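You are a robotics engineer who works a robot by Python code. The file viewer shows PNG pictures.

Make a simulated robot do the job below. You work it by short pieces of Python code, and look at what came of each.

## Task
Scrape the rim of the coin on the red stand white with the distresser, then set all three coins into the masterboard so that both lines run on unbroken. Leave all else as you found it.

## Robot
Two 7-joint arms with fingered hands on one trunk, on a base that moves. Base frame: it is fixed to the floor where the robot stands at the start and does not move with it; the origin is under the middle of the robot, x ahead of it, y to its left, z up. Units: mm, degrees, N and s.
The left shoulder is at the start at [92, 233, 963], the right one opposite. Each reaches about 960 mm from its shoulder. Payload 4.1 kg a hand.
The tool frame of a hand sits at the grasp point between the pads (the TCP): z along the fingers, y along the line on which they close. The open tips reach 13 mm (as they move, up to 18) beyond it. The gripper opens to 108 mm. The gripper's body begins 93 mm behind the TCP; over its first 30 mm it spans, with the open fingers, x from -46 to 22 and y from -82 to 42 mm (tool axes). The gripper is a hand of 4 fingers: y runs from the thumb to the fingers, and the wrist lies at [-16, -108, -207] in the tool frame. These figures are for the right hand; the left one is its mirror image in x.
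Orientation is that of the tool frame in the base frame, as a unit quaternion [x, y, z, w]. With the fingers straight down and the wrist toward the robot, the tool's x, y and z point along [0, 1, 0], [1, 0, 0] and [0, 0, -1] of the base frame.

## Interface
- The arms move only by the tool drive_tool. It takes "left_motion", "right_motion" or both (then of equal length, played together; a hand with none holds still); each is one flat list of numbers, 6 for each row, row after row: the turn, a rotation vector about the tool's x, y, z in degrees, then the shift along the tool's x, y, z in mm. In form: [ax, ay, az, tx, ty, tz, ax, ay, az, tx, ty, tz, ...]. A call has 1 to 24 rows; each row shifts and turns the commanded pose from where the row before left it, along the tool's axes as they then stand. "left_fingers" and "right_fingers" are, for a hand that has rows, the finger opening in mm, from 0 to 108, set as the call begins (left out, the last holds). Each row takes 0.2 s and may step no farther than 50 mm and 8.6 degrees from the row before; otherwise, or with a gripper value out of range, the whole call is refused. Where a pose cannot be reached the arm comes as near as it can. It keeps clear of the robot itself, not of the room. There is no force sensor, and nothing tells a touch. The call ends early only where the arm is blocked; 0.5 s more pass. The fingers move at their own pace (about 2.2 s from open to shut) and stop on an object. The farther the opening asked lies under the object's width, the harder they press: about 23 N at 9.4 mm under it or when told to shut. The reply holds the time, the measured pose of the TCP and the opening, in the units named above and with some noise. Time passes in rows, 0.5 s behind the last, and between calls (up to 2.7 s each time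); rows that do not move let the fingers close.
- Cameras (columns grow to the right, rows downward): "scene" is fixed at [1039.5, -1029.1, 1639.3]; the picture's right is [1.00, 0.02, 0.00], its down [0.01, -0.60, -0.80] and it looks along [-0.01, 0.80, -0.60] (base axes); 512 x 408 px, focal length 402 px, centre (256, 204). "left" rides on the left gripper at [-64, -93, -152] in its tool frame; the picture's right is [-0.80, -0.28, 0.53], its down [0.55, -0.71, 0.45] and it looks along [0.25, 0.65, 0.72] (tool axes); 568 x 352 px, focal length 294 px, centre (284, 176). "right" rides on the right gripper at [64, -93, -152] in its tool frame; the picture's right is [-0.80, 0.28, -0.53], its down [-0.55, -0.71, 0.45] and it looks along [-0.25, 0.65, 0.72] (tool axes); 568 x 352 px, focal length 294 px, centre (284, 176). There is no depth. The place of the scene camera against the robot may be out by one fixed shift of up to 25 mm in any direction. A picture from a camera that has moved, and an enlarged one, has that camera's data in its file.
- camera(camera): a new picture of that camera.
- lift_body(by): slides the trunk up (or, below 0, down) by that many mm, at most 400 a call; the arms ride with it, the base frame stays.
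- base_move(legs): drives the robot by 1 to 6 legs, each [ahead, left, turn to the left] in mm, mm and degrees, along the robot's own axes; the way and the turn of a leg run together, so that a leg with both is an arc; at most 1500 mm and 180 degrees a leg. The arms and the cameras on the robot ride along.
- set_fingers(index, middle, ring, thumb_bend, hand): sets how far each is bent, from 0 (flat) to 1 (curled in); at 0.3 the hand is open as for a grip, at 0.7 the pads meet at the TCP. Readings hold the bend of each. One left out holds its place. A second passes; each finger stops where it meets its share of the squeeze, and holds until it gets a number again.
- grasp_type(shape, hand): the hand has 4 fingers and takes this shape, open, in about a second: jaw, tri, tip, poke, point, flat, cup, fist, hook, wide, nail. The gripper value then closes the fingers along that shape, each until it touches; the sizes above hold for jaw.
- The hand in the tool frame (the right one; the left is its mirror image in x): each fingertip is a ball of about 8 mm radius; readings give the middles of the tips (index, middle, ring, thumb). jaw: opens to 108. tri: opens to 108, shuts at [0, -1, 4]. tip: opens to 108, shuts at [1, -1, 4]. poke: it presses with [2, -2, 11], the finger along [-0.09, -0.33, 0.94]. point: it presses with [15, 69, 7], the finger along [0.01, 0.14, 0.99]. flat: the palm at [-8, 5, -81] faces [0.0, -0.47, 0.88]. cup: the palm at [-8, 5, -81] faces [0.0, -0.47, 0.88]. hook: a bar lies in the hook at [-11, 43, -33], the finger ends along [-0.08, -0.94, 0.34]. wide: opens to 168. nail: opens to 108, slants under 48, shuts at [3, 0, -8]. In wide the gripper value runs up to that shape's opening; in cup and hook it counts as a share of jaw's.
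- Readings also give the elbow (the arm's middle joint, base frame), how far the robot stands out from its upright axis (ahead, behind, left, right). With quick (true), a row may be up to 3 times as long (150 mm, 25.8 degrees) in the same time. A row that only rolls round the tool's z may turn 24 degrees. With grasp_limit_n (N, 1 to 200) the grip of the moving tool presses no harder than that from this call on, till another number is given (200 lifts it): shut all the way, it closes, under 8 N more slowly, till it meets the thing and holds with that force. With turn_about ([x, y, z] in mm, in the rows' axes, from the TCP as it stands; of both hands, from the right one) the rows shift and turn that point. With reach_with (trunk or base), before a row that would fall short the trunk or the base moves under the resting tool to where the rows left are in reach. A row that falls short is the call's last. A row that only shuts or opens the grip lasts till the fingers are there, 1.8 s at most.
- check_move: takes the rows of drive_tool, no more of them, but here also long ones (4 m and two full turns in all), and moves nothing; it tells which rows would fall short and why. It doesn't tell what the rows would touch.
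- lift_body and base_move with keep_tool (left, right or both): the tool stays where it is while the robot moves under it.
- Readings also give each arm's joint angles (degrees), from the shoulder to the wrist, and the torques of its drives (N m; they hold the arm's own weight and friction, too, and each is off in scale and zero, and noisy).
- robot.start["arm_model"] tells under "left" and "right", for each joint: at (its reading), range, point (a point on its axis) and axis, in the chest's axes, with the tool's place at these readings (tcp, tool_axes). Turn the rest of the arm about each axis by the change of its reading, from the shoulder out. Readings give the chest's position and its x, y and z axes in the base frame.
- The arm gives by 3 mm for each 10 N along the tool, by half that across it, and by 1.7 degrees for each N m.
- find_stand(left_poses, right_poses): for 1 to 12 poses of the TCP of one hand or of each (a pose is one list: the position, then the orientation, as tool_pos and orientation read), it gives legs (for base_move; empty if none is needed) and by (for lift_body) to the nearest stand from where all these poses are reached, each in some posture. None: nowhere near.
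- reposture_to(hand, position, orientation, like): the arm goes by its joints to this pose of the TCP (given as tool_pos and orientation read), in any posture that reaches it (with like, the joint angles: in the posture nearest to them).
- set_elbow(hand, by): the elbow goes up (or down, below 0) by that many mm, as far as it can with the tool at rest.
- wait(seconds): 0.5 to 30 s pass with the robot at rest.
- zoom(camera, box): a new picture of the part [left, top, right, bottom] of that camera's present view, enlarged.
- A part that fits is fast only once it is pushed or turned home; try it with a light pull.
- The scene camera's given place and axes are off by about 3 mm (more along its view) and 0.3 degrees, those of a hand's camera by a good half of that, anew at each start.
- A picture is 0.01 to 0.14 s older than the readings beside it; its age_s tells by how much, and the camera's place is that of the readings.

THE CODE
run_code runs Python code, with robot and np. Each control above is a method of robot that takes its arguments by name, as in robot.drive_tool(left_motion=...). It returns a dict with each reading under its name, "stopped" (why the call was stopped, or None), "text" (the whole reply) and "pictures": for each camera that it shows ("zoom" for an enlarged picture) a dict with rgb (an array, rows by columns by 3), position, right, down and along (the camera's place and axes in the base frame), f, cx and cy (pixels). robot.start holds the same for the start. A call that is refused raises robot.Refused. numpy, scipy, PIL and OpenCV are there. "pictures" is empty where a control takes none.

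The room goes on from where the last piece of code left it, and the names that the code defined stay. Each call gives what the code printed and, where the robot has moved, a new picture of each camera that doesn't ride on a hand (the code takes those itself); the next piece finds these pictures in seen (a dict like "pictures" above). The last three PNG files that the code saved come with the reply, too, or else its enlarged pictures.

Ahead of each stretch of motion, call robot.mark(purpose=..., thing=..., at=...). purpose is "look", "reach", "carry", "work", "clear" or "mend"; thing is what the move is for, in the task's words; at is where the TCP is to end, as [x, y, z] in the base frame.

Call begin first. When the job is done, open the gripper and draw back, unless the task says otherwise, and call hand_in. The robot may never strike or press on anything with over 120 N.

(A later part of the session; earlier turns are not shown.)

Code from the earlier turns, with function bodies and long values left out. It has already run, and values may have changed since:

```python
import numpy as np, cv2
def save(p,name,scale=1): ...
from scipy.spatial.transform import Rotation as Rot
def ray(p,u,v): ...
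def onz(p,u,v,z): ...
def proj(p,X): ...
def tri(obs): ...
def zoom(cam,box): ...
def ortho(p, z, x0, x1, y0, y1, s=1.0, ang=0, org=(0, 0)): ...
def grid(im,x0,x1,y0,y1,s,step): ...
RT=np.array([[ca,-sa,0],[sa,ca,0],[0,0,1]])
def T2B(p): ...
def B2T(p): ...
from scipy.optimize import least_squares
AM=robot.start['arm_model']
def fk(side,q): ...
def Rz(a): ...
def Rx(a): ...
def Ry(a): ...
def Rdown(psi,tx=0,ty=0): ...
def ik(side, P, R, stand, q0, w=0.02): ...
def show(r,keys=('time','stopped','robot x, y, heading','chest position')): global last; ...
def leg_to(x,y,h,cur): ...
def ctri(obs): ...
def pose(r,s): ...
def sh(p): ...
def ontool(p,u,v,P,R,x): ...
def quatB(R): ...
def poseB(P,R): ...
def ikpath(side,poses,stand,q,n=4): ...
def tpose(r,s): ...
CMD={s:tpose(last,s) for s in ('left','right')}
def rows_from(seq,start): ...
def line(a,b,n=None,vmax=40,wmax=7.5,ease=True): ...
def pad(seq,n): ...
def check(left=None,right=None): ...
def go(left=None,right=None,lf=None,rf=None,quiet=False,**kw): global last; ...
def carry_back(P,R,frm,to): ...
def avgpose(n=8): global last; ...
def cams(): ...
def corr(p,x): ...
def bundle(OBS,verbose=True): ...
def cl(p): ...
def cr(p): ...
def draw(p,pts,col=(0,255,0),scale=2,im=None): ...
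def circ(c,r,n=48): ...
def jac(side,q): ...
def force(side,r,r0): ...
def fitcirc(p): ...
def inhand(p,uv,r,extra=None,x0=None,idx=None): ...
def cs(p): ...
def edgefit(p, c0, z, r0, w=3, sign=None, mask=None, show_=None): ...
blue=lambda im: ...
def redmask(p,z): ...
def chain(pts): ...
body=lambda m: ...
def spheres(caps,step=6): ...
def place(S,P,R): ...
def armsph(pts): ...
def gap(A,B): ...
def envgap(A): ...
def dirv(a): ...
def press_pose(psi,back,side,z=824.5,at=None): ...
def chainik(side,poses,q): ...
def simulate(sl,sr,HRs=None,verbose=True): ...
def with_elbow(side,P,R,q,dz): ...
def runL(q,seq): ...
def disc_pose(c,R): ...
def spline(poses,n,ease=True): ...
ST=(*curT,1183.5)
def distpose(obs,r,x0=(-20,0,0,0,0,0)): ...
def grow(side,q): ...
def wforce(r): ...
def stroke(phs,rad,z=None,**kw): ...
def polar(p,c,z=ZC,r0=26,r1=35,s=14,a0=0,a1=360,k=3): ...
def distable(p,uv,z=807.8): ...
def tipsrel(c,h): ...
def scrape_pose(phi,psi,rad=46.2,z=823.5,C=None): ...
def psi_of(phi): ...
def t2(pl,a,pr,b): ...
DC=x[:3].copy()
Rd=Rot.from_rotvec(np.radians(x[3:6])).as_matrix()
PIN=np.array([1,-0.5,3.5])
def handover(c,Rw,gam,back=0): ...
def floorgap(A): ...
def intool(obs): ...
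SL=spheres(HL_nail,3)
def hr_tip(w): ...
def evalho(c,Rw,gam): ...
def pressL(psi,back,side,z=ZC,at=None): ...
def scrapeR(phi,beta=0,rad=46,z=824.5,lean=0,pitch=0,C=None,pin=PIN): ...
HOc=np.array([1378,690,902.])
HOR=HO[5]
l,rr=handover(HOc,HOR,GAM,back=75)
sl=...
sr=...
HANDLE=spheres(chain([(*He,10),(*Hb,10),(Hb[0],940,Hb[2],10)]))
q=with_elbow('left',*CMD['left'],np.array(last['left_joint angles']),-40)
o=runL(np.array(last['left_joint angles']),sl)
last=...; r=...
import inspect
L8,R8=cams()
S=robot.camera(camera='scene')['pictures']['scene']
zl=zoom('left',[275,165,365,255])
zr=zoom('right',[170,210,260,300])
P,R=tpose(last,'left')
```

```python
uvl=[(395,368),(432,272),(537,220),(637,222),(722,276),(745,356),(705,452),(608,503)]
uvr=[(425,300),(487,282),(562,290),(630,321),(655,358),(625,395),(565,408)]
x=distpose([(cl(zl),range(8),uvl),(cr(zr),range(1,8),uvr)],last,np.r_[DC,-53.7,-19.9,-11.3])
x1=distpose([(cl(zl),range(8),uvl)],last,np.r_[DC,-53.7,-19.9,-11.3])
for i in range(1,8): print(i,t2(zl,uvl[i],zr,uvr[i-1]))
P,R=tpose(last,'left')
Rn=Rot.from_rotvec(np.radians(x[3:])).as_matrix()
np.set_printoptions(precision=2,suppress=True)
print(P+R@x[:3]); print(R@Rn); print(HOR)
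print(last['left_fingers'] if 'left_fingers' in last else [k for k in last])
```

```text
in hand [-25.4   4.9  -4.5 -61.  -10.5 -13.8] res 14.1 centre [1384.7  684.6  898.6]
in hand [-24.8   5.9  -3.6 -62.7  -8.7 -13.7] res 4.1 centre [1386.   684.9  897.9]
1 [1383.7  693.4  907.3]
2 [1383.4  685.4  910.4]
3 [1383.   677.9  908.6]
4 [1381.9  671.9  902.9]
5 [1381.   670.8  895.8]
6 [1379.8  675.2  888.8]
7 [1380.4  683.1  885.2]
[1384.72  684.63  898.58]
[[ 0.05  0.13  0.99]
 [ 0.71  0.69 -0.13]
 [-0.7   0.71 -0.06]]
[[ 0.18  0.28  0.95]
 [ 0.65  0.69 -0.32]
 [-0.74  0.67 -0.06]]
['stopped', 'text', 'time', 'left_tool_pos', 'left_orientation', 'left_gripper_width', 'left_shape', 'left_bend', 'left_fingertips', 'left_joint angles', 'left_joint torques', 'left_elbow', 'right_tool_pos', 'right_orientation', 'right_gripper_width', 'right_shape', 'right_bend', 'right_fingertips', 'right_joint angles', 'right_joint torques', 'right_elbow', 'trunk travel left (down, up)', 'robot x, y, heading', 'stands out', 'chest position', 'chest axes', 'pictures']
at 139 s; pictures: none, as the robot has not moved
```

```python
PL,RL=tpose(last,'left')
cD=np.array([1385.3,683.8,897.9])
n=np.array([0.99,-0.11,-0.08]); n/=np.linalg.norm(n)
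a=(RL@Rn)[:,0]; a=a-n*(a@n); a/=np.linalg.norm(a); b=np.cross(n,a); RW=np.array([a,b,n]).T
print(RW)
def rpose(gam,off=(0,0),back=0):
    g=np.radians(gam); zR=np.cos(g)*a+np.sin(g)*b; RR_=np.array([np.cross(n,zR),n,zR]).T
    return cD+off[0]*a+off[1]*b-RR_@PIN-zR*back,RR_
A=place(SL,PL,RL)
tipsL=np.c_[np.array(last['left_fingertips'])@RL.T+PL,[8,8,8,8.5]]
for gam in (-35,-20,-5,10,25):
  for off in ((0,0),(-2,0),(-2,2),(-2,-2)):
    p=rpose(gam,off)
    q,e,pts=ik('right',*p,ST,np.array(last['right_joint angles']))
    print(gam,off,[round(gap(A,place(spheres(hr_tip(w)),*p)),1) for w in (8,20,30)],round(gap(tipsL,place(spheres(hr_tip(8)),*p)),1),q.round(),round(e,1))
```

```text
[[ 0.02  0.13  0.99]
 [ 0.72  0.69 -0.11]
 [-0.7   0.71 -0.08]]
-35 (0, 0) [np.float64(7.6), np.float64(7.2), np.float64(7.9)] 8.5 [  58.    8.  -56.   91.   20. -109.  106.] 0.0
-35 (-2, 0) [np.float64(9.5), np.float64(9.2), np.float64(9.8)] 10.5 [  58.    8.  -56.   91.   20. -109.  106.] 0.0
-35 (-2, 2) [np.float64(9.2), np.float64(8.9), np.float64(9.6)] 10.1 [  58.    8.  -56.   91.   20. -109.  106.] 0.0
-35 (-2, -2) [np.float64(9.9), np.float64(9.6), np.float64(10.3)] 11.0 [  58.    8.  -56.   92.   20. -109.  106.] 0.0
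-20 (0, 0) [np.float64(7.2), np.float64(6.9), np.float64(7.6)] 8.2 [ 51.  12. -56. 100.  13. -99. 114.] 0.0
-20 (-2, 0) [np.float64(9.2), np.float64(8.8), np.float64(9.5)] 10.2 [ 51.  12. -56. 100.  13. -99. 114.] 0.0
-20 (-2, 2) [np.float64(8.9), np.float64(8.5), np.float64(9.2)] 9.8 [ 51.  12. -56. 100.  13. -99. 114.] 0.0
-20 (-2, -2) [np.float64(9.6), np.float64(9.3), np.float64(10.0)] 10.7 [ 51.  12. -56. 100.  13. -99. 114.] 0.0
-5 (0, 0) [np.float64(6.8), np.float64(6.4), np.float64(7.2)] 7.8 [ 44.  16. -57. 105.   3. -87. 122.] 0.0
-5 (-2, 0) [np.float64(8.8), np.float64(8.4), np.float64(9.1)] 9.8 [ 44.  16. -57. 105.   3. -87. 122.] 0.0
-5 (-2, 2) [np.float64(8.4), np.float64(8.1), np.float64(8.8)] 9.4 [ 45.  16. -57. 105.   4. -87. 122.] 0.0
-5 (-2, -2) [np.float64(9.2), np.float64(8.9), np.float64(9.6)] 10.3 [ 44.  16. -57. 105.   3. -87. 122.] 0.0
10 (0, 0) [np.float64(6.3), np.float64(6.0), np.float64(6.7)] 7.4 [ 38.  18. -58. 106.  -9. -72. 133.] 0.0
10 (-2, 0) [np.float64(8.3), np.float64(7.9), np.float64(8.6)] 9.3 [ 38.  18. -58. 106.  -9. -72. 133.] 0.0
10 (-2, 2) [np.float64(7.9), np.float64(7.6), np.float64(8.3)] 8.9 [ 38.  18. -58. 106.  -9. -73. 133.] 0.0
10 (-2, -2) [np.float64(8.8), np.float64(8.4), np.float64(9.1)] 9.8 [ 37.  18. -58. 106.  -9. -72. 133.] 0.0
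25 (0, 0) [np.float64(5.8), np.float64(5.4), np.float64(6.2)] 6.8 [ 31.  18. -58. 101. -25. -57. 147.] 0.0
25 (-2, 0) [np.float64(7.7), np.float64(7.4), np.float64(8.1)] 8.8 [ 31.  19. -58. 102. -24. -57. 147.] 0.0
25 (-2, 2) [np.float64(7.4), np.float64(7.0), np.float64(7.8)] 8.3 [ 31.  18. -58. 102. -24. -57. 147.] 0.0
25 (-2, -2) [np.float64(8.2), np.float64(7.9), np.float64(8.6)] 9.3 [ 31.  19. -58. 102. -25. -57. 147.] 0.0
at 139 s; pictures: none, as the robot has not moved
```

```python
DC=RL.T@(cD-PL); Rd=RL.T@RW; print(DC)
qL0=np.array(last['left_joint angles']); qR0=np.array(last['right_joint angles'])
print(AM['left']['range'],AM['right']['range'])
HR20=spheres(hr_tip(22))
def evalho(c,rho,yaw,gam,pit=0):
    Rw=Rz(yaw)@Ry(pit)@Rx(-rho)@RW
    hl,hr=handover(c,Rw,gam)
    qL=qL0;qR=qR0; mg=1e9; wl=1e9; me=0
    for p in line(CMD['left'],hl,4):
        qL,e,pL=ik('left',*p,ST,qL); A=armsph(pL); mg=min(mg,gap(A,HANDLE)); wl=min(wl,envgap(A)[0]); me=max(me,e)
    for p in line(CMD['right'],hr,4):
        qR,eR,pR=ik('right',*p,ST,qR); me=max(me,eR)
    A=np.vstack([place(SL,*hl),armsph(pL)]); B=np.vstack([place(HR20,*hr),armsph(pR)])
    return [round(x) for x in (gap(A,B),mg,wl,envgap(B)[1],floorgap(A),floorgap(B),me)],qL.round().astype(int),qR.round().astype(int),hl[1][:,2],hr[1][:,2]
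for c in ((1370,660,930),(1330,640,980)):
  for rho in (30,45,60):
    for yaw in (0,20,40):
        print(c,rho,yaw,*evalho(c,rho,yaw,72))
```

```text
[-25.75   5.13  -3.32]
[[-66.0, 170.0], [-23.0, 147.0], [-147.0, 147.0], [2.0, 144.0], [-164.0, 164.0], [-115.0, 115.0], [-172.0, 172.0]] [[-66.0, 170.0], [-23.0, 147.0], [-147.0, 147.0], [2.0, 144.0], [-164.0, 164.0], [-115.0, 115.0], [-172.0, 172.0]]
(1370, 660, 930) 30 0 [4, 91, 44, 122, -5, -39, 0] [ 18   8   1 110  61 -67  21] [ 26  20 -58  99 -51 -48 172] [ 0.37 -0.8  -0.48] [ 0.13  0.99 -0.04]
(1370, 660, 930) 30 20 [4, 98, 65, 77, 0, -61, 0] [ 10  -5  -2 119  32 -61  31] [ 19  17 -43 101 -19 -19 133] [ 0.62 -0.62 -0.48] [-0.21  0.98 -0.04]
(1370, 660, 930) 30 40 [4, 107, 79, 6, 8, 14, 0] [  4 -23  -4 121   3 -52  35] [ 33  31 -55  98  20  -3 114] [ 0.8  -0.37 -0.48] [-0.53  0.85 -0.04]
(1370, 660, 930) 45 0 [4, 91, 37, 112, -21, -19, 0] [ 16   5   5 106  70 -66  23] [ 31  22 -61 108 -31 -61 150] [ 0.37 -0.89 -0.26] [ 0.13  0.95 -0.29]
(1370, 660, 930) 45 20 [4, 99, 60, 94, -18, -20, 0] [  8  -8   2 116  44 -56  32] [ 28  25 -51 108 -10 -37 127] [ 0.65 -0.71 -0.26] [-0.2   0.94 -0.29]
(1370, 660, 930) 45 40 [4, 107, 74, 32, -3, 42, 0] [  1 -23  -2 119  16 -44  37] [ 37  35 -56 105  25 -19 104] [ 0.86 -0.45 -0.26] [-0.51  0.81 -0.29]
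(1370, 660, 930) 60 0 [4, 92, 33, 98, -36, 7, 0] [ 15   1   8 102  78 -65  25] [ 38  21 -62 112 -17 -76 135] [ 0.37 -0.93 -0.02] [ 0.13  0.84 -0.53]
(1370, 660, 930) 60 20 [4, 99, 56, 92, -34, 16, 0] [  6 -10   5 113  56 -52  31] [ 36  28 -56 113  -1 -54 118] [ 0.67 -0.75 -0.02] [-0.16  0.83 -0.53]
(1370, 660, 930) 60 40 [4, 107, 70, 64, -20, 60, 0] [ -1 -23  -1 116  31 -35  37] [ 41  35 -55 110  28 -35  96] [ 0.88 -0.47 -0.02] [-0.44  0.73 -0.53]
(1330, 640, 980) 30 0 [4, 69, 56, 125, 28, -36, 0] [ 15   8   1 122  58 -73  30] [ 26  21 -61 112 -45 -58 163] [ 0.37 -0.8  -0.48] [ 0.13  0.99 -0.04]
(1330, 640, 980) 30 20 [4, 91, 69, 125, 31, -54, 0] [  8  -6  -4 131  28 -70  37] [ 19  21 -47 114 -19 -30 135] [ 0.62 -0.62 -0.48] [-0.21  0.98 -0.04]
(1330, 640, 980) 30 40 [4, 103, 83, 65, 49, 5, 0] [  1 -23 -10 132  -2 -61  39] [ 29  32 -50 112  20 -15 113] [ 0.8  -0.37 -0.48] [-0.53  0.85 -0.04]
(1330, 640, 980) 45 0 [4, 76, 49, 109, 7, -14, 0] [ 13   4   4 119  66 -70  33] [ 32  22 -63 119 -29 -73 145] [ 0.37 -0.89 -0.26] [ 0.13  0.95 -0.29]
(1330, 640, 980) 45 20 [4, 88, 65, 111, 21, -15, 0] [  5  -9   0 128  38 -64  39] [ 28  27 -52 121  -9 -48 126] [ 0.65 -0.71 -0.26] [-0.2   0.94 -0.29]
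(1330, 640, 980) 45 40 [4, 101, 78, 91, 36, 31, 0] [ -4 -23  -9 130   9 -51  44] [ 34  35 -51 118  25 -30 104] [ 0.86 -0.45 -0.26] [-0.51  0.81 -0.29]
(1330, 640, 980) 60 0 [4, 87, 43, 97, -13, 13, 0] [ 11   0   7 116  73 -67  36] [ 39  21 -63 123 -16 -88 132] [ 0.37 -0.93 -0.02] [ 0.13  0.84 -0.53]
(1330, 640, 980) 60 20 [4, 90, 60, 91, 1, 19, 0] [  2 -13   3 125  49 -58  40] [ 36  28 -55 125   0 -66 117] [ 0.67 -0.75 -0.02] [-0.16  0.83 -0.53]
(1330, 640, 980) 60 40 [4, 100, 74, 82, 16, 53, 0] [ -7 -23  -8 127  21 -40  46] [ 39  35 -50 122  27 -47  97] [ 0.88 -0.47 -0.02] [-0.44  0.73 -0.53]
at 139 s; pictures: none, as the robot has not moved
```

```python
GAM=5
pre=rpose(GAM,(-0.5,0),back=27)
seq=line(CMD['right'],pre,9)
A=place(SL,PL,RL); disc=np.array([np.r_[cD,15]])
for i,p in enumerate(seq):
    w=max(26,103-(i+1)*0.2*49+10)
    B=place(spheres(hr_tip(w)),*p); print(i,round(w),round(gap(A,B)),round(gap(disc,B)))
check(right=seq)
robot.mark(purpose='reach',thing='distresser',at=list(T2B(rpose(GAM)[0])))
r=go(right=seq,rf=26,grasp_limit_n=20)
print(r['right_fingertips'],r['left_fingertips'])
zl=zoom('left',[255,130,415,260]); zr=zoom('right',[190,150,370,300]); save(zl,'a.png',2); save(zr,'b.png',2)
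```

```text
0 103 65 77
1 93 67 68
2 84 62 59
3 74 56 49
4 64 51 40
5 54 47 30
6 44 44 22
7 35 39 15
8 26 34 10
every row is in reach
right fingertips at the last pose, as now bent (base frame): [[1562.0, -276.0, 910.0], [1484.0, -274.0, 942.0], [1468.0, -284.0, 935.0], [1471.0, -205.0, 914.0]]
{'time': 141.5, 'stopped': None}
left T [1383.12  704.15  881.4 ] psi 8.1 z [ 37.1 -45.  -81.2] w 0.1 q [ 21.  13.  -8. 111.  43. -67.  12.] elbow [917. 697. 850.]
right T [1383.78  659.58  917.1 ] psi -6.3 z [  3.8  77.4 -63.1] w 26.9 q [ 40.  20. -57. 111.  -3. -80. 128.] elbow [1288.  188.  914.]
right err [-0.81  0.41  0.36] [ 0.09 -0.28 -0.01]
[[-0.1, 20.3, 3.7], [-9.3, -3.7, -50.2], [-26.8, -7.8, -60.0], [-0.4, -21.5, 3.8]] [[-6.1, 4.6, -7.5], [9.5, -2.6, -63.8], [26.8, -4.2, -70.9], [-1.4, -6.8, -9.5]]
at 141 s; pictures: scene, a.png, b.png
```

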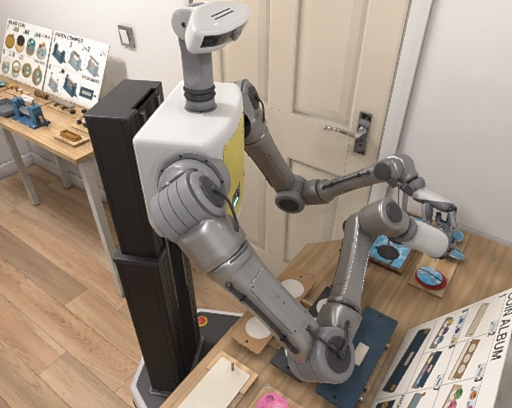

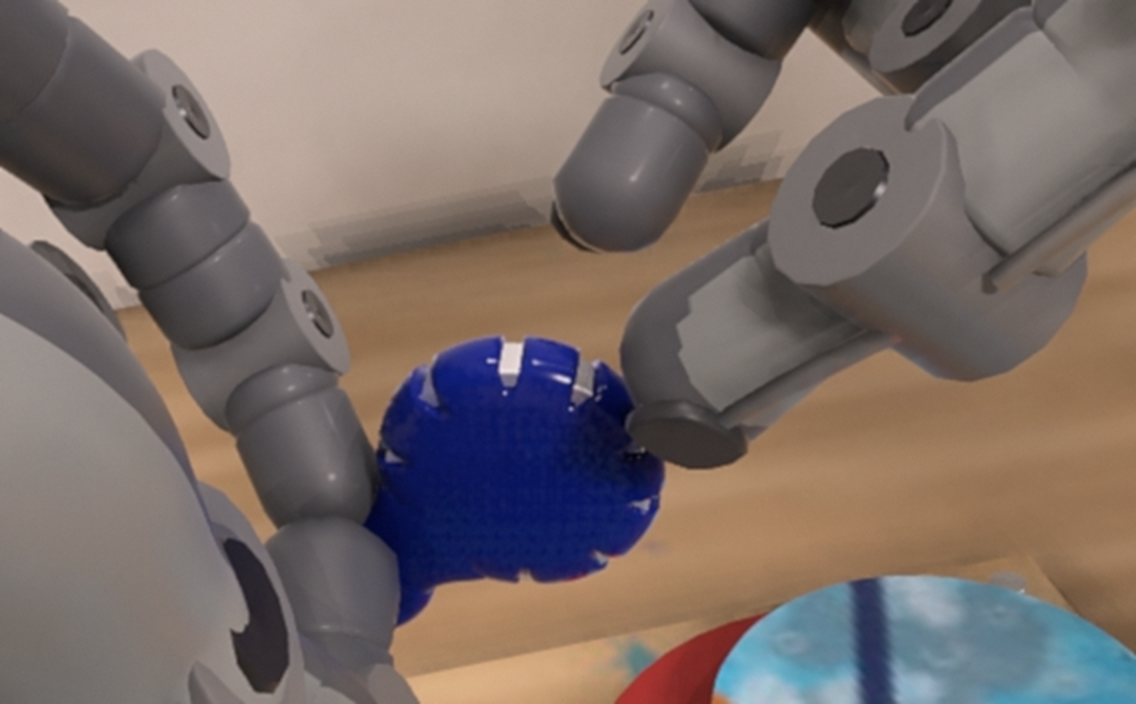

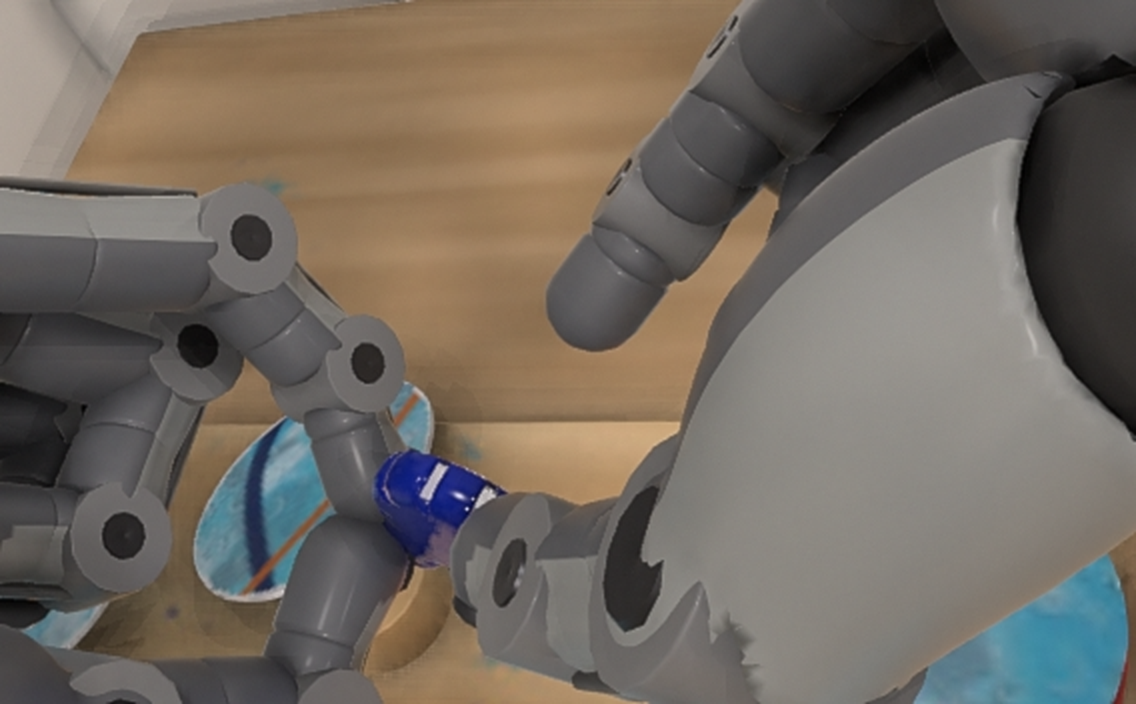

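```python
z1=zoom('left',[290,180,370,250]); z2=zoom('right',[240,215,320,275]); save(z1,'a.png',2); save(z2,'b.png',2)
PR,RR=tpose(last,'right')
tipsR=np.array(last['right_fingertips'])@RR.T+PR
print(tipsR, proj(cl(zl),(RT@tipsR.T).T)*2, proj(cr(zr),(RT@tipsR.T).T)*2)
```

```text
[[1404.02  660.15  913.16]
 [1377.01  615.32  941.9 ]
 [1370.34  597.28  934.89]
 [1362.56  664.64  916.01]] [[ 643.29  196.4 ]
 [1173.25  -39.  ]
 [1396.07   17.27]
 [ 726.85  369.22]] [[ 590.62  312.84]
 [ 862.83  359.71]
 [1045.23  445.77]
 [ 500.16  577.47]]
at 141 s; pictures: a.png, b.png
```

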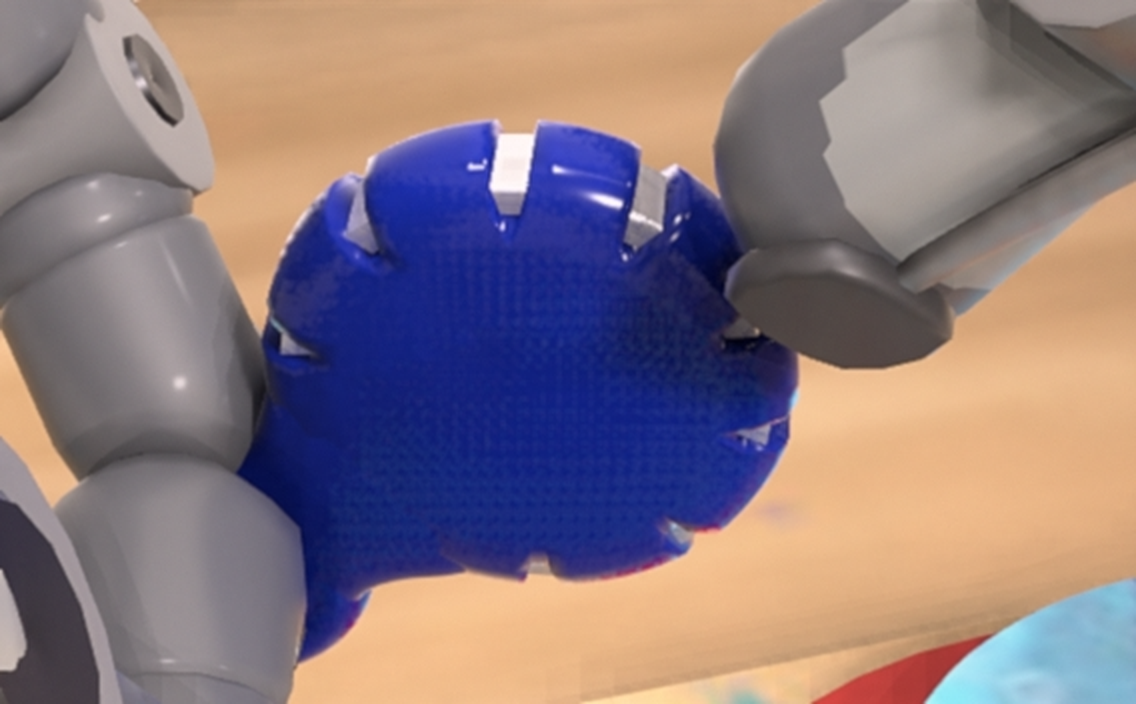

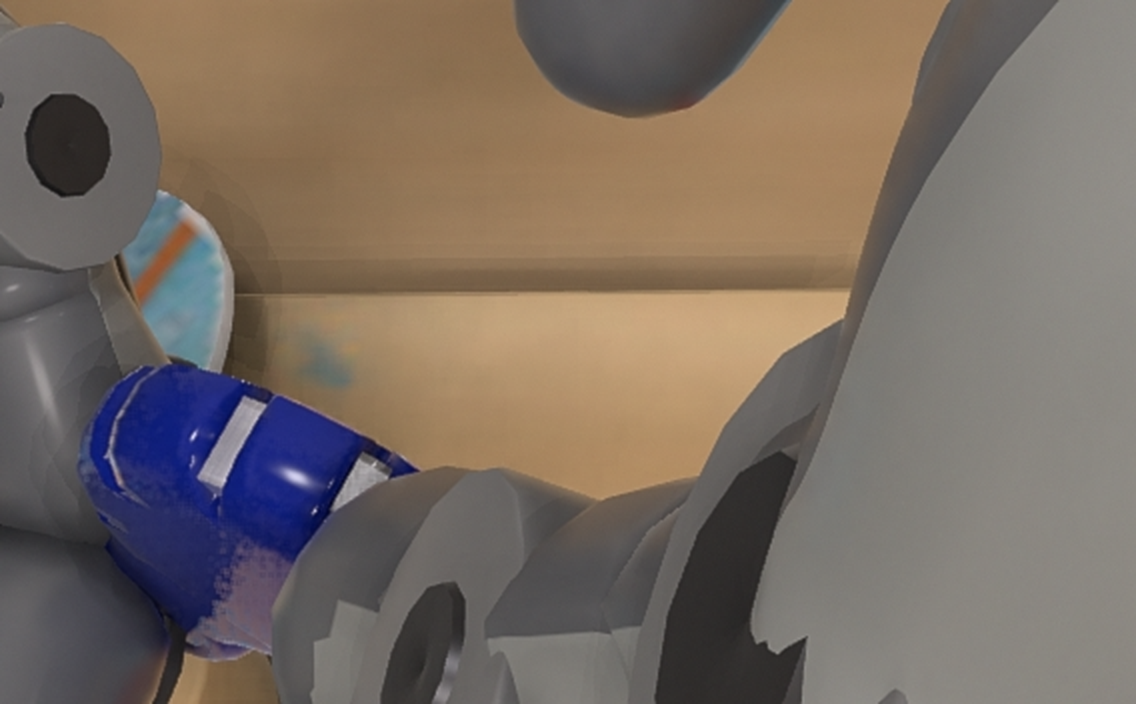

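```python
uvl=[(298,345),(368,243),(510,205),(640,240),(738,335),(757,437),(678,535),(537,567)]
uvr=[(128,492),(210,485)]
x=distpose([(cl(z1),range(8),uvl),(cr(z2),(1,2),uvr)],last,np.r_[DC,-61,-10,-13])
x1=distpose([(cl(z1),range(8),uvl)],last,np.r_[DC,-61,-10,-13])
print(t2(z1,uvl[1],z2,uvr[0]),t2(z1,uvl[2],z2,uvr[1]))
PL,RL=tpose(last,'left')
for xx in (x,x1):
    Rn=Rot.from_rotvec(np.radians(xx[3:])).as_matrix(); c_=PL+RL@xx[:3]
    print(c_, (RL@Rn).T, 'in right tool', RR.T@(c_-PR), (RR.T@RL@Rn).T)
print('index tip tri',t2(zl,(625,183),zr,(598,298)), tipsR[0])
```

```text
in hand [-26.07   0.5   -1.95 -58.43 -15.61  -0.01] res 26.2 centre [1381.52  682.07  895.32]
in hand [-26.14   0.4   -2.15 -57.89 -16.    -0.06] res 2.7 centre [1381.35  682.09  895.48]
[1378.62  689.78  906.41] [1377.14  682.36  908.93]
[1381.52  682.07  895.32] [[ 0.25  0.77 -0.59]
 [ 0.18  0.56  0.81]
 [ 0.95 -0.31 -0.  ]] in right tool [-3.09 -3.07 31.08] [[ 0.06  0.21  0.98]
 [ 1.    0.06 -0.07]
 [-0.07  0.98 -0.2 ]]
[1381.35  682.09  895.48] [[ 0.25  0.76 -0.59]
 [ 0.19  0.56  0.81]
 [ 0.95 -0.32 -0.01]] in right tool [-2.98 -3.25 30.99] [[ 0.05  0.21  0.98]
 [ 1.    0.07 -0.07]
 [-0.08  0.97 -0.21]]
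index tip tri [1407.87  660.51  912.52] [1404.02  660.15  913.16]
at 141 s; pictures: none, as the robot has not moved
```

```python
Rn=Rot.from_rotvec(np.radians(x[3:])).as_matrix(); RW=RL@Rn; a,b,n=RW.T; cD=np.array([1381.0,682.0,895.5])
PIN=np.array([0.3,-0.3,3.7])
tgt=rpose(4,(0,0))
print(tgt[0],tgt[1],gap(place(SL,PL,RL),place(spheres(hr_tip(22)),*tgt)),ik('right',*tgt,ST,np.array(last['right_joint angles']))[:2])
tgt=(tgt[0]+np.array([0.5,0,-0.3]),tgt[1])
robot.mark(purpose='reach',thing='distresser',at=list(T2B(tgt[0])))
r=go(right=line(CMD['right'],tgt,4),rf=22)
print(r['right_fingertips'],r['left_fingertips'])
zl=zoom('left',[270,160,390,260]); zr=zoom('right',[240,200,380,320]); save(zl,'a.png',2); save(zr,'b.png',2)
```

```text
[1380.27  678.77  897.21] [[ 0.17  0.95  0.26]
 [ 0.5  -0.31  0.81]
 [ 0.85 -0.   -0.53]] 3.484115455575978 (array([ 36.94,  13.01, -62.26, 101.52, -22.39, -81.73, 141.72]), np.float64(0.004695633124126435))
{'time': 142.8, 'stopped': None}
left T [1382.84  704.2   881.4 ] psi 8.1 z [ 37.1 -45.  -81.2] w 0.1 q [ 21.  13.  -8. 111.  43. -67.  12.] elbow [917. 697. 850.]
right T [1381.49  680.22  897.4 ] psi -17.9 z [ 26.2  80.5 -53.3] w 19.0 q [ 37.  12. -62. 101. -23. -81. 141.] elbow [1248.  218.  895.]
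right err [0.72 1.44 0.49] [-0.2  -0.24  0.16]
[[-0.1, 18.4, 5.1], [-9.7, -4.1, -50.7], [-26.8, -7.8, -60.0], [-1.0, -19.4, 2.9]] [[-4.3, 3.0, -8.5], [9.5, -2.6, -63.8], [26.8, -4.2, -70.9], [-1.7, -6.7, -7.9]]
at 143 s; pictures: scene, a.png, b.png
```

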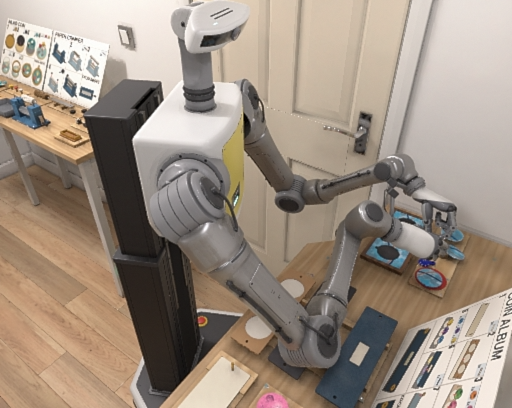

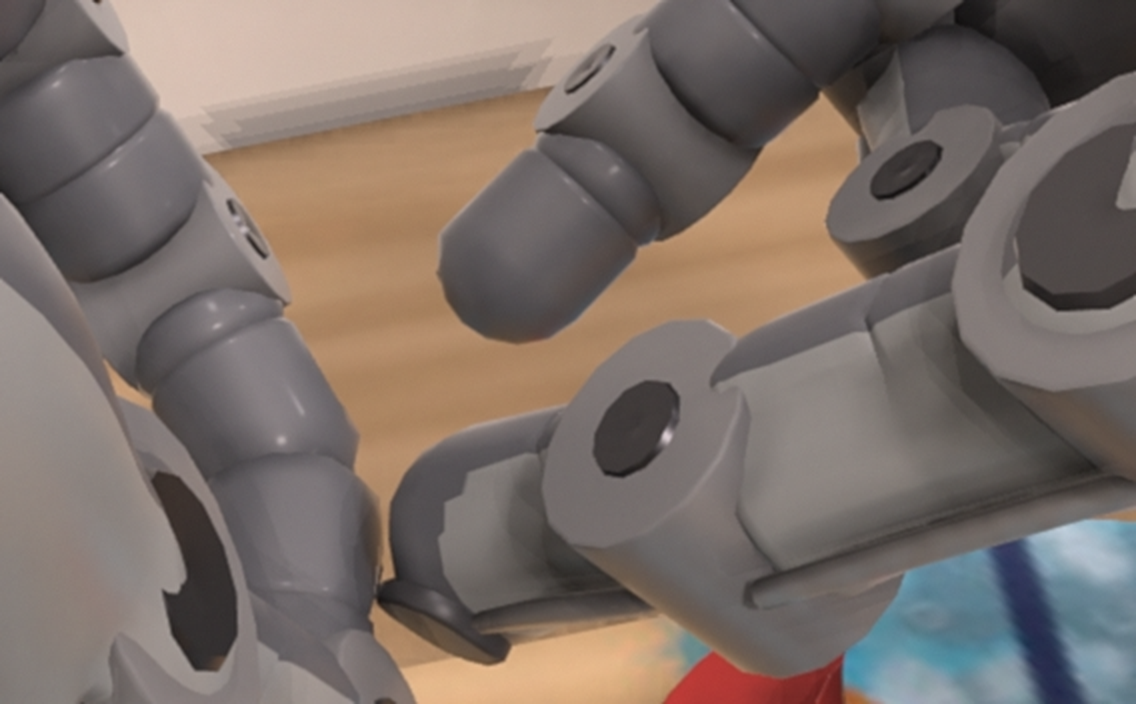

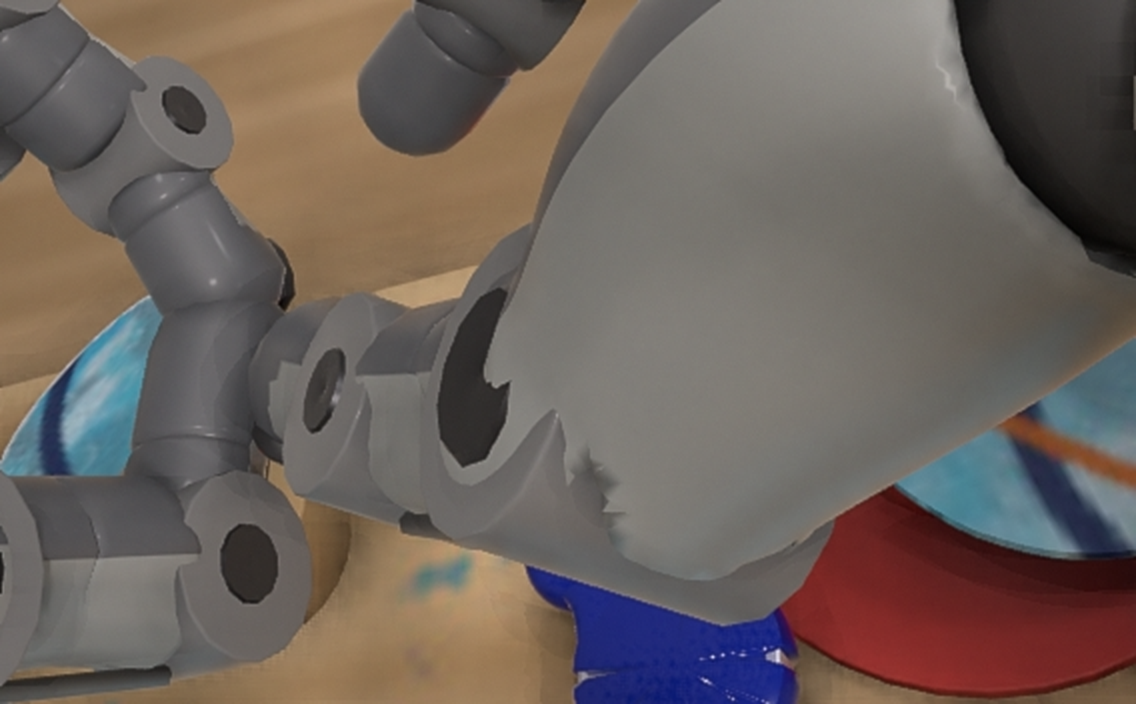

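```python
L9,R9=cams(); save(L9,'a.png',2); save(R9,'b.png',2)
zs=zoom('scene',[385,225,470,300]); save(zs,'c.png',2)
```

```text
at 146 s; pictures: a.png, b.png, c.png
```

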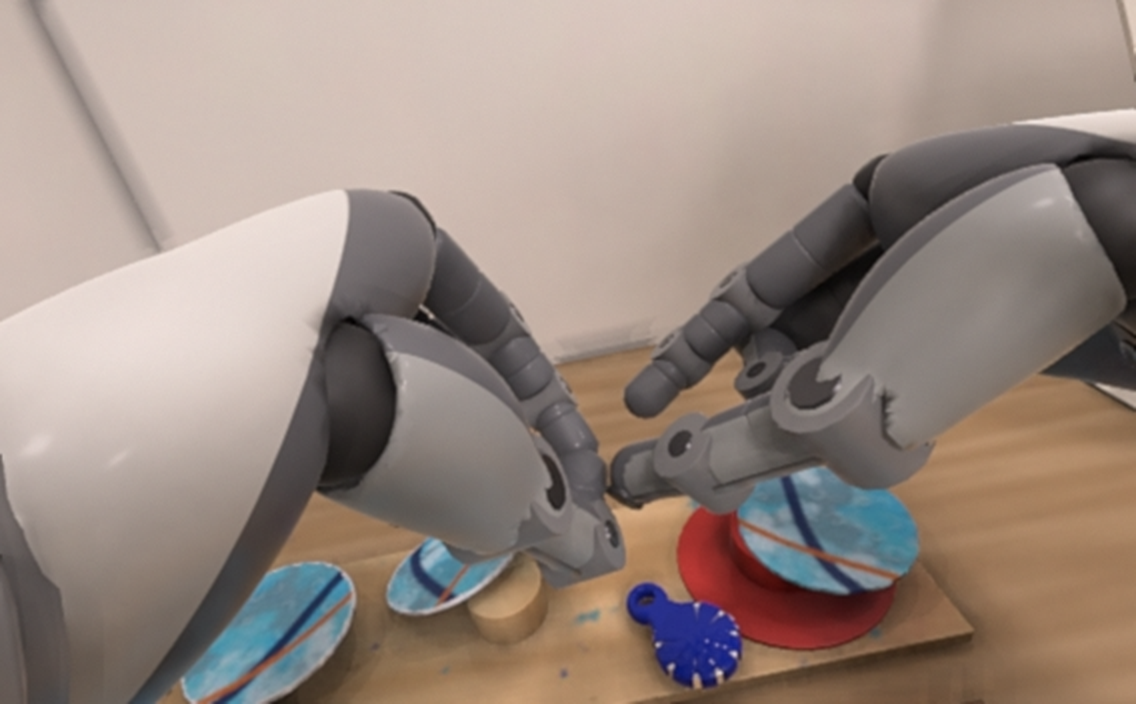

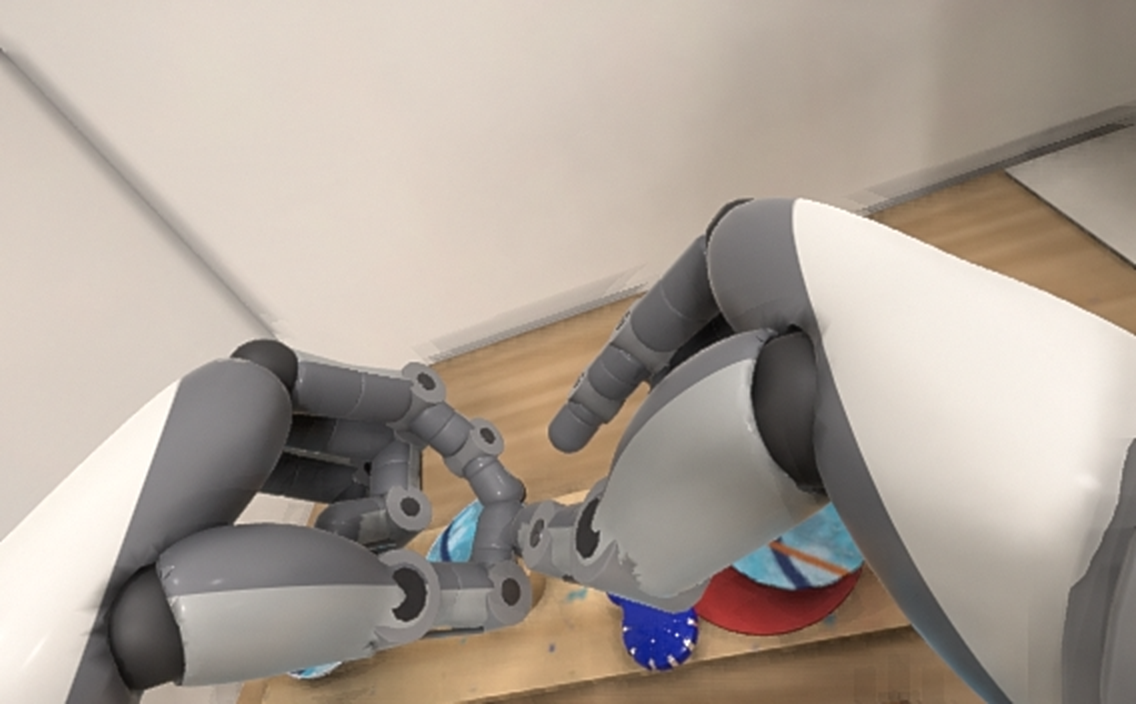

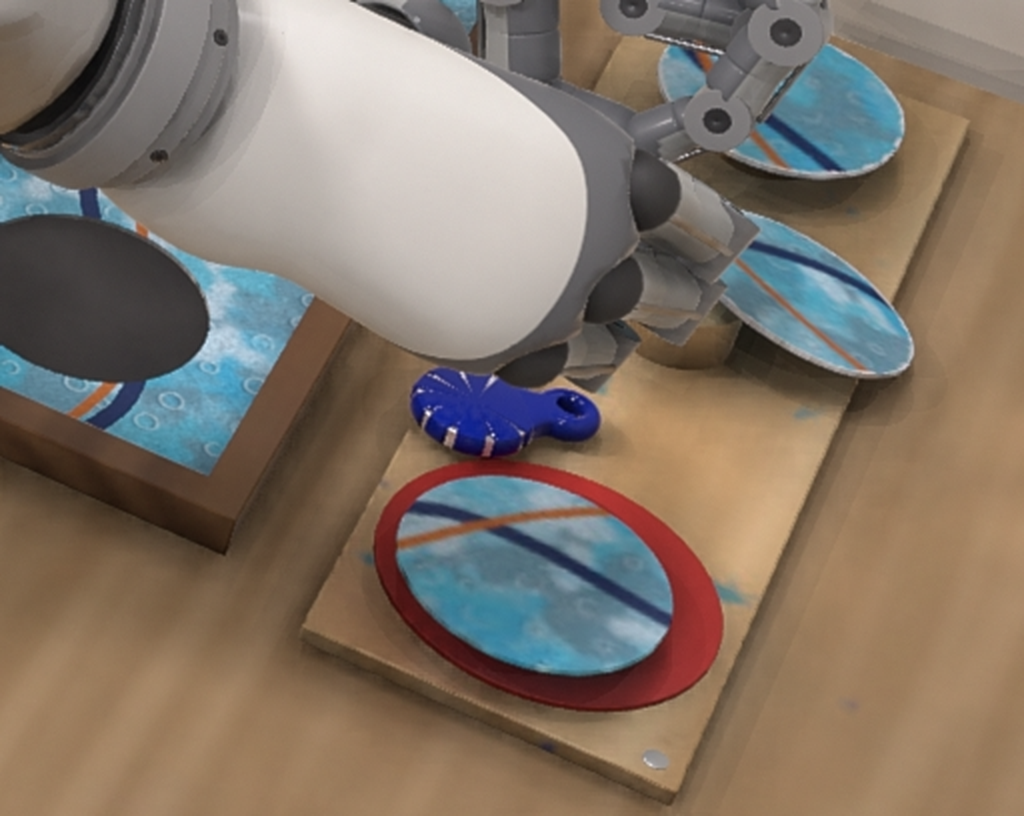

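```python
zl=zoom('left',[295,275,395,352]); zr=zoom('right',[285,280,375,345]); zs=zoom('scene',[414,252,442,274])
save(zl,'a.png',2); save(zr,'b.png',2); save(zs,'c.png',2)
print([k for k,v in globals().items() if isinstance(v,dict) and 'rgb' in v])
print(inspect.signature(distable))
```

```text
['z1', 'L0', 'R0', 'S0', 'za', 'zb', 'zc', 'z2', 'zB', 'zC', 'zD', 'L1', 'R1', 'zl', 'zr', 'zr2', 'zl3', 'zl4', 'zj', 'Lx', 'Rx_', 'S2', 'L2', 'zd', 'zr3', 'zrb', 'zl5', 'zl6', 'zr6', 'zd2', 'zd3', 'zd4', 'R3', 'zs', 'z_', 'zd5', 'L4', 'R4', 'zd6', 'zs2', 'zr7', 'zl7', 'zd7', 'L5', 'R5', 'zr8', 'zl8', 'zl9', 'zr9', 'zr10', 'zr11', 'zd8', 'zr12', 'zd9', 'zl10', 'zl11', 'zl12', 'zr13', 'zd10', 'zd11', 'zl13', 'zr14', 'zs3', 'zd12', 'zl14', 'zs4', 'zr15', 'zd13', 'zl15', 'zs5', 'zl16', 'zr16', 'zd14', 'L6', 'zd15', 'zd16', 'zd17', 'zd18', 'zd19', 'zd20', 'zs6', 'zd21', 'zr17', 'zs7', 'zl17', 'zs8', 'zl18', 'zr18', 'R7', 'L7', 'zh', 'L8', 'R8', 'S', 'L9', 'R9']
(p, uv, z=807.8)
at 148 s; pictures: a.png, b.png, c.png
```

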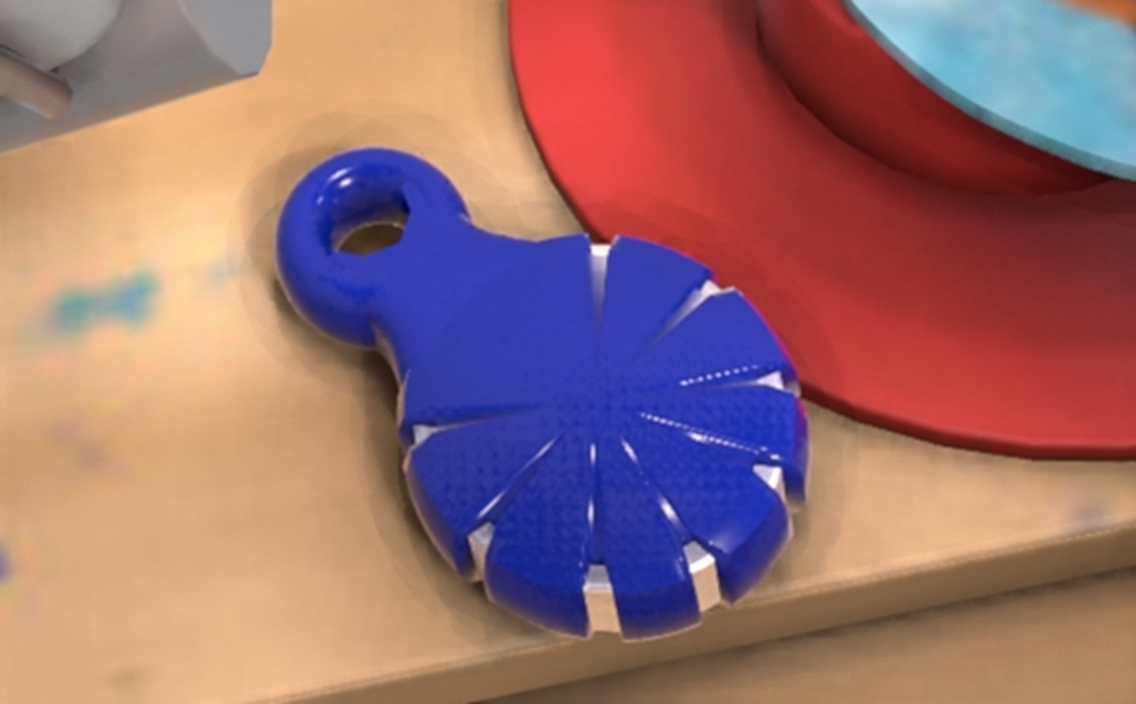

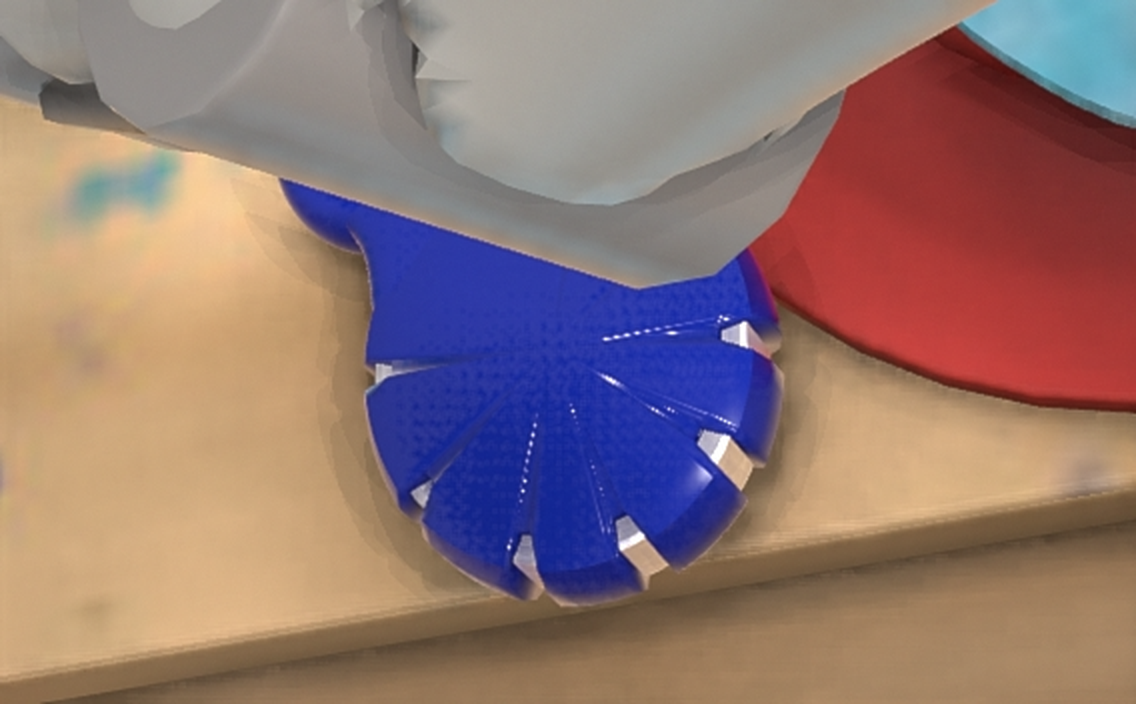

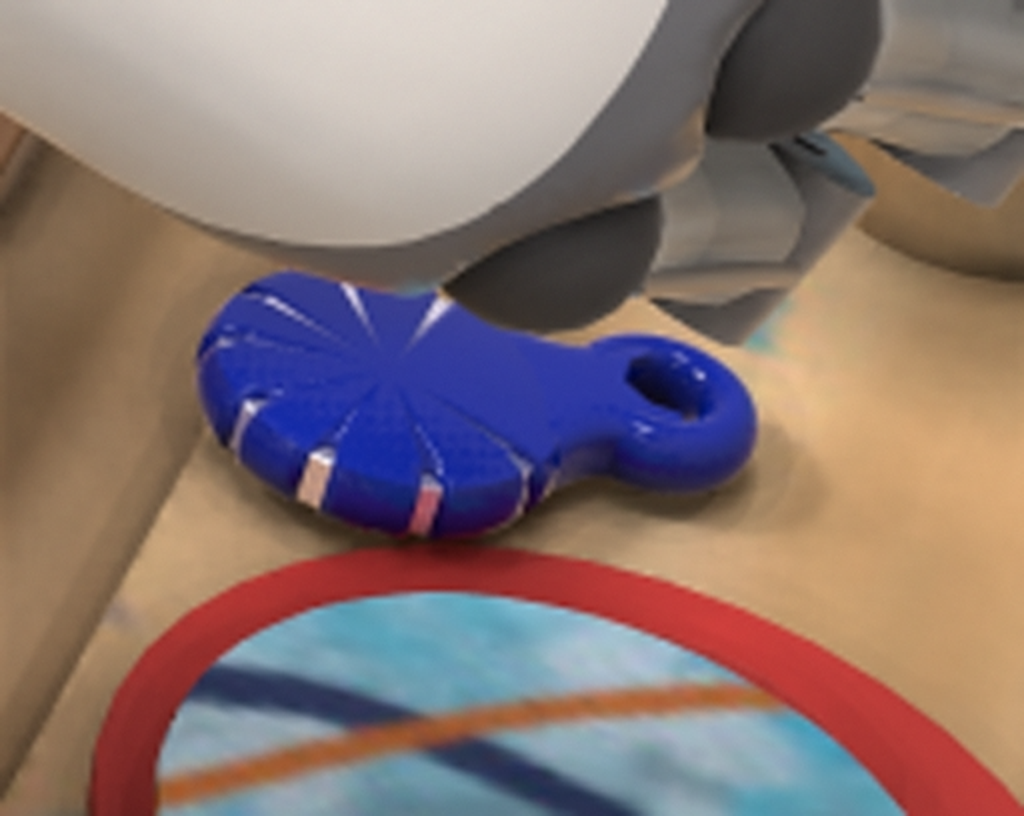

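```python
ul=[(425,433),(482,535),(597,575),(695,552),(768,472),(770,382),(708,290),(600,252)]
ur=[(385,372),(422,490),(523,545),(625,528),(712,442),(737,333)]
pts=np.array([t2(zl,ul[i],zr,ur[i]) for i in range(6)]); print(pts)
def onT(p,uv,z): return B2T(onz(p,uv[0]/2,uv[1]/2,z))
for z in (812.5,813.5):
    q=np.array([onT(cl(zl),u_,z) for u_ in ul]); s=least_squares(lambda x:np.linalg.norm(q[:,:2]-x[:2],axis=1)-x[2],[1370,672,13]); print(z,s.x,s.fun)
    e=onT(cl(zl),(372,225),z-1.5); print('eyelet',e,np.degrees(np.arctan2(e[1]-s.x[1],e[0]-s.x[0])),np.linalg.norm(e[:2]-s.x[:2]))
    print(np.degrees(np.arctan2(q[:,1]-s.x[1],q[:,0]-s.x[0])))
zc3=zoom('left',[340,215,480,315]); zc2=zoom('left',[180,250,290,330]); zs=zoom('scene',[410,255,450,295]); zs2=zoom('scene',[430,222,470,265])
print(edgefit(cs(zs),(1403,624),824.3,31.7,w=4,sign=lambda im:im[...,0]-im[...,2]))
print(edgefit(cl(zc3),(1403,624),824.3,31.7,w=4,sign=lambda im:im[...,0]-im[...,2],mask=lambda t:(t>100)&(t<340)))
save(zc3,'a.png',2); save(zc2,'b.png',2); save(zs2,'c.png',2)
print(SL.round(0)[:60].tolist())
```

```text
[[1374.64  689.77  805.  ]
 [1365.67  687.61  804.91]
 [1360.27  680.23  805.87]
 [1360.12  672.72  806.28]
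 [1364.43  665.55  807.17]
 [1371.83  662.7   806.66]]
812.5 [1369.97  677.53   13.47] [-0.35  0.36  0.11 -0.15 -0.1  -0.1   0.21  0.01]
eyelet [1390.68  690.31  811.  ] 31.676170816258264 24.33405186727625
[  88.12  127.34  163.92 -164.61 -127.17  -94.96  -56.76  -18.75]
813.5 [1369.28  677.68   13.4 ] [-0.35  0.36  0.11 -0.14 -0.1  -0.1   0.21  0.01]
eyelet [1389.89  690.39  812.  ] 31.667253276105992 24.211496069428453
[  88.12  127.34  163.92 -164.61 -127.17  -94.96  -56.76  -18.75]
(array([1399.53,  616.35,   32.18]), np.float64(0.1314372064069005), np.int64(120))
(array([1397.53,  618.36,   31.72]), np.float64(0.15724547096681896), np.int64(80))
[[-10.0, 33.0, -86.0, 11.0], [-9.0, 34.0, -82.0, 11.0], [-9.0, 34.0, -77.0, 11.0], [-8.0, 35.0, -73.0, 11.0], [-7.0, 36.0, -69.0, 11.0], [-7.0, 36.0, -65.0, 11.0], [-6.0, 37.0, -60.0, 11.0], [-5.0, 38.0, -56.0, 11.0], [-5.0, 39.0, -52.0, 11.0], [-4.0, 39.0, -48.0, 11.0], [-3.0, 40.0, -43.0, 11.0], [-2.0, 41.0, -39.0, 11.0], [-2.0, 41.0, -39.0, 10.0], [-2.0, 38.0, -36.0, 10.0], [-2.0, 36.0, -32.0, 10.0], [-1.0, 33.0, -29.0, 10.0], [-1.0, 31.0, -25.0, 10.0], [-1.0, 29.0, -22.0, 10.0], [-0.0, 26.0, -18.0, 10.0], [0.0, 24.0, -15.0, 10.0], [0.0, 24.0, -15.0, 9.0], [-1.0, 20.0, -14.0, 9.0], [-1.0, 17.0, -12.0, 9.0], [-2.0, 13.0, -10.0, 9.0], [-2.0, 10.0, -9.0, 9.0], [-3.0, 6.0, -8.0, 9.0], [-8.0, -30.0, -103.0, 14.0], [-7.0, -31.0, -97.0, 14.0], [-7.0, -32.0, -91.0, 14.0], [-6.0, -33.0, -85.0, 14.0], [-5.0, -34.0, -79.0, 14.0], [-5.0, -36.0, -74.0, 14.0], [-4.0, -37.0, -68.0, 14.0], [-3.0, -38.0, -62.0, 14.0], [-3.0, -39.0, -56.0, 14.0], [-2.0, -40.0, -50.0, 14.0], [-2.0, -40.0, -50.0, 11.0], [-1.0, -39.0, -46.0, 11.0], [-1.0, -38.0, -42.0, 11.0], [-0.0, -38.0, -37.0, 11.0], [0.0, -37.0, -33.0, 11.0], [1.0, -36.0, -29.0, 11.0], [2.0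, -35.0, -24.0, 11.0], [2.0, -34.0, -20.0, 11.0], [3.0, -33.0, -16.0, 11.0], [3.0, -33.0, -16.0, 9.0], [2.0, -29.0, -15.0, 9.0], [1.0, -25.0, -13.0, 9.0], [1.0, -21.0, -12.0, 9.0], [-0.0, -17.0, -10.0, 9.0], [-1.0, -13.0, -9.0, 9.0], [-2.0, -10.0, -8.0, 9.0], [10.0, 35.0, -86.0, 11.0], [10.0, 35.0, -82.0, 11.0], [10.0, 34.0, -77.0, 11.0], [10.0, 34.0, -73.0, 11.0], [10.0, 33.0, -69.0, 11.0], [10.0, 33.0, -64.0, 11.0], [10.0, 32.0, -60.0, 11.0], [10.0, 32.0, -55.0, 11.0]]
at 150 s; pictures: a.png, b.png, c.png
```

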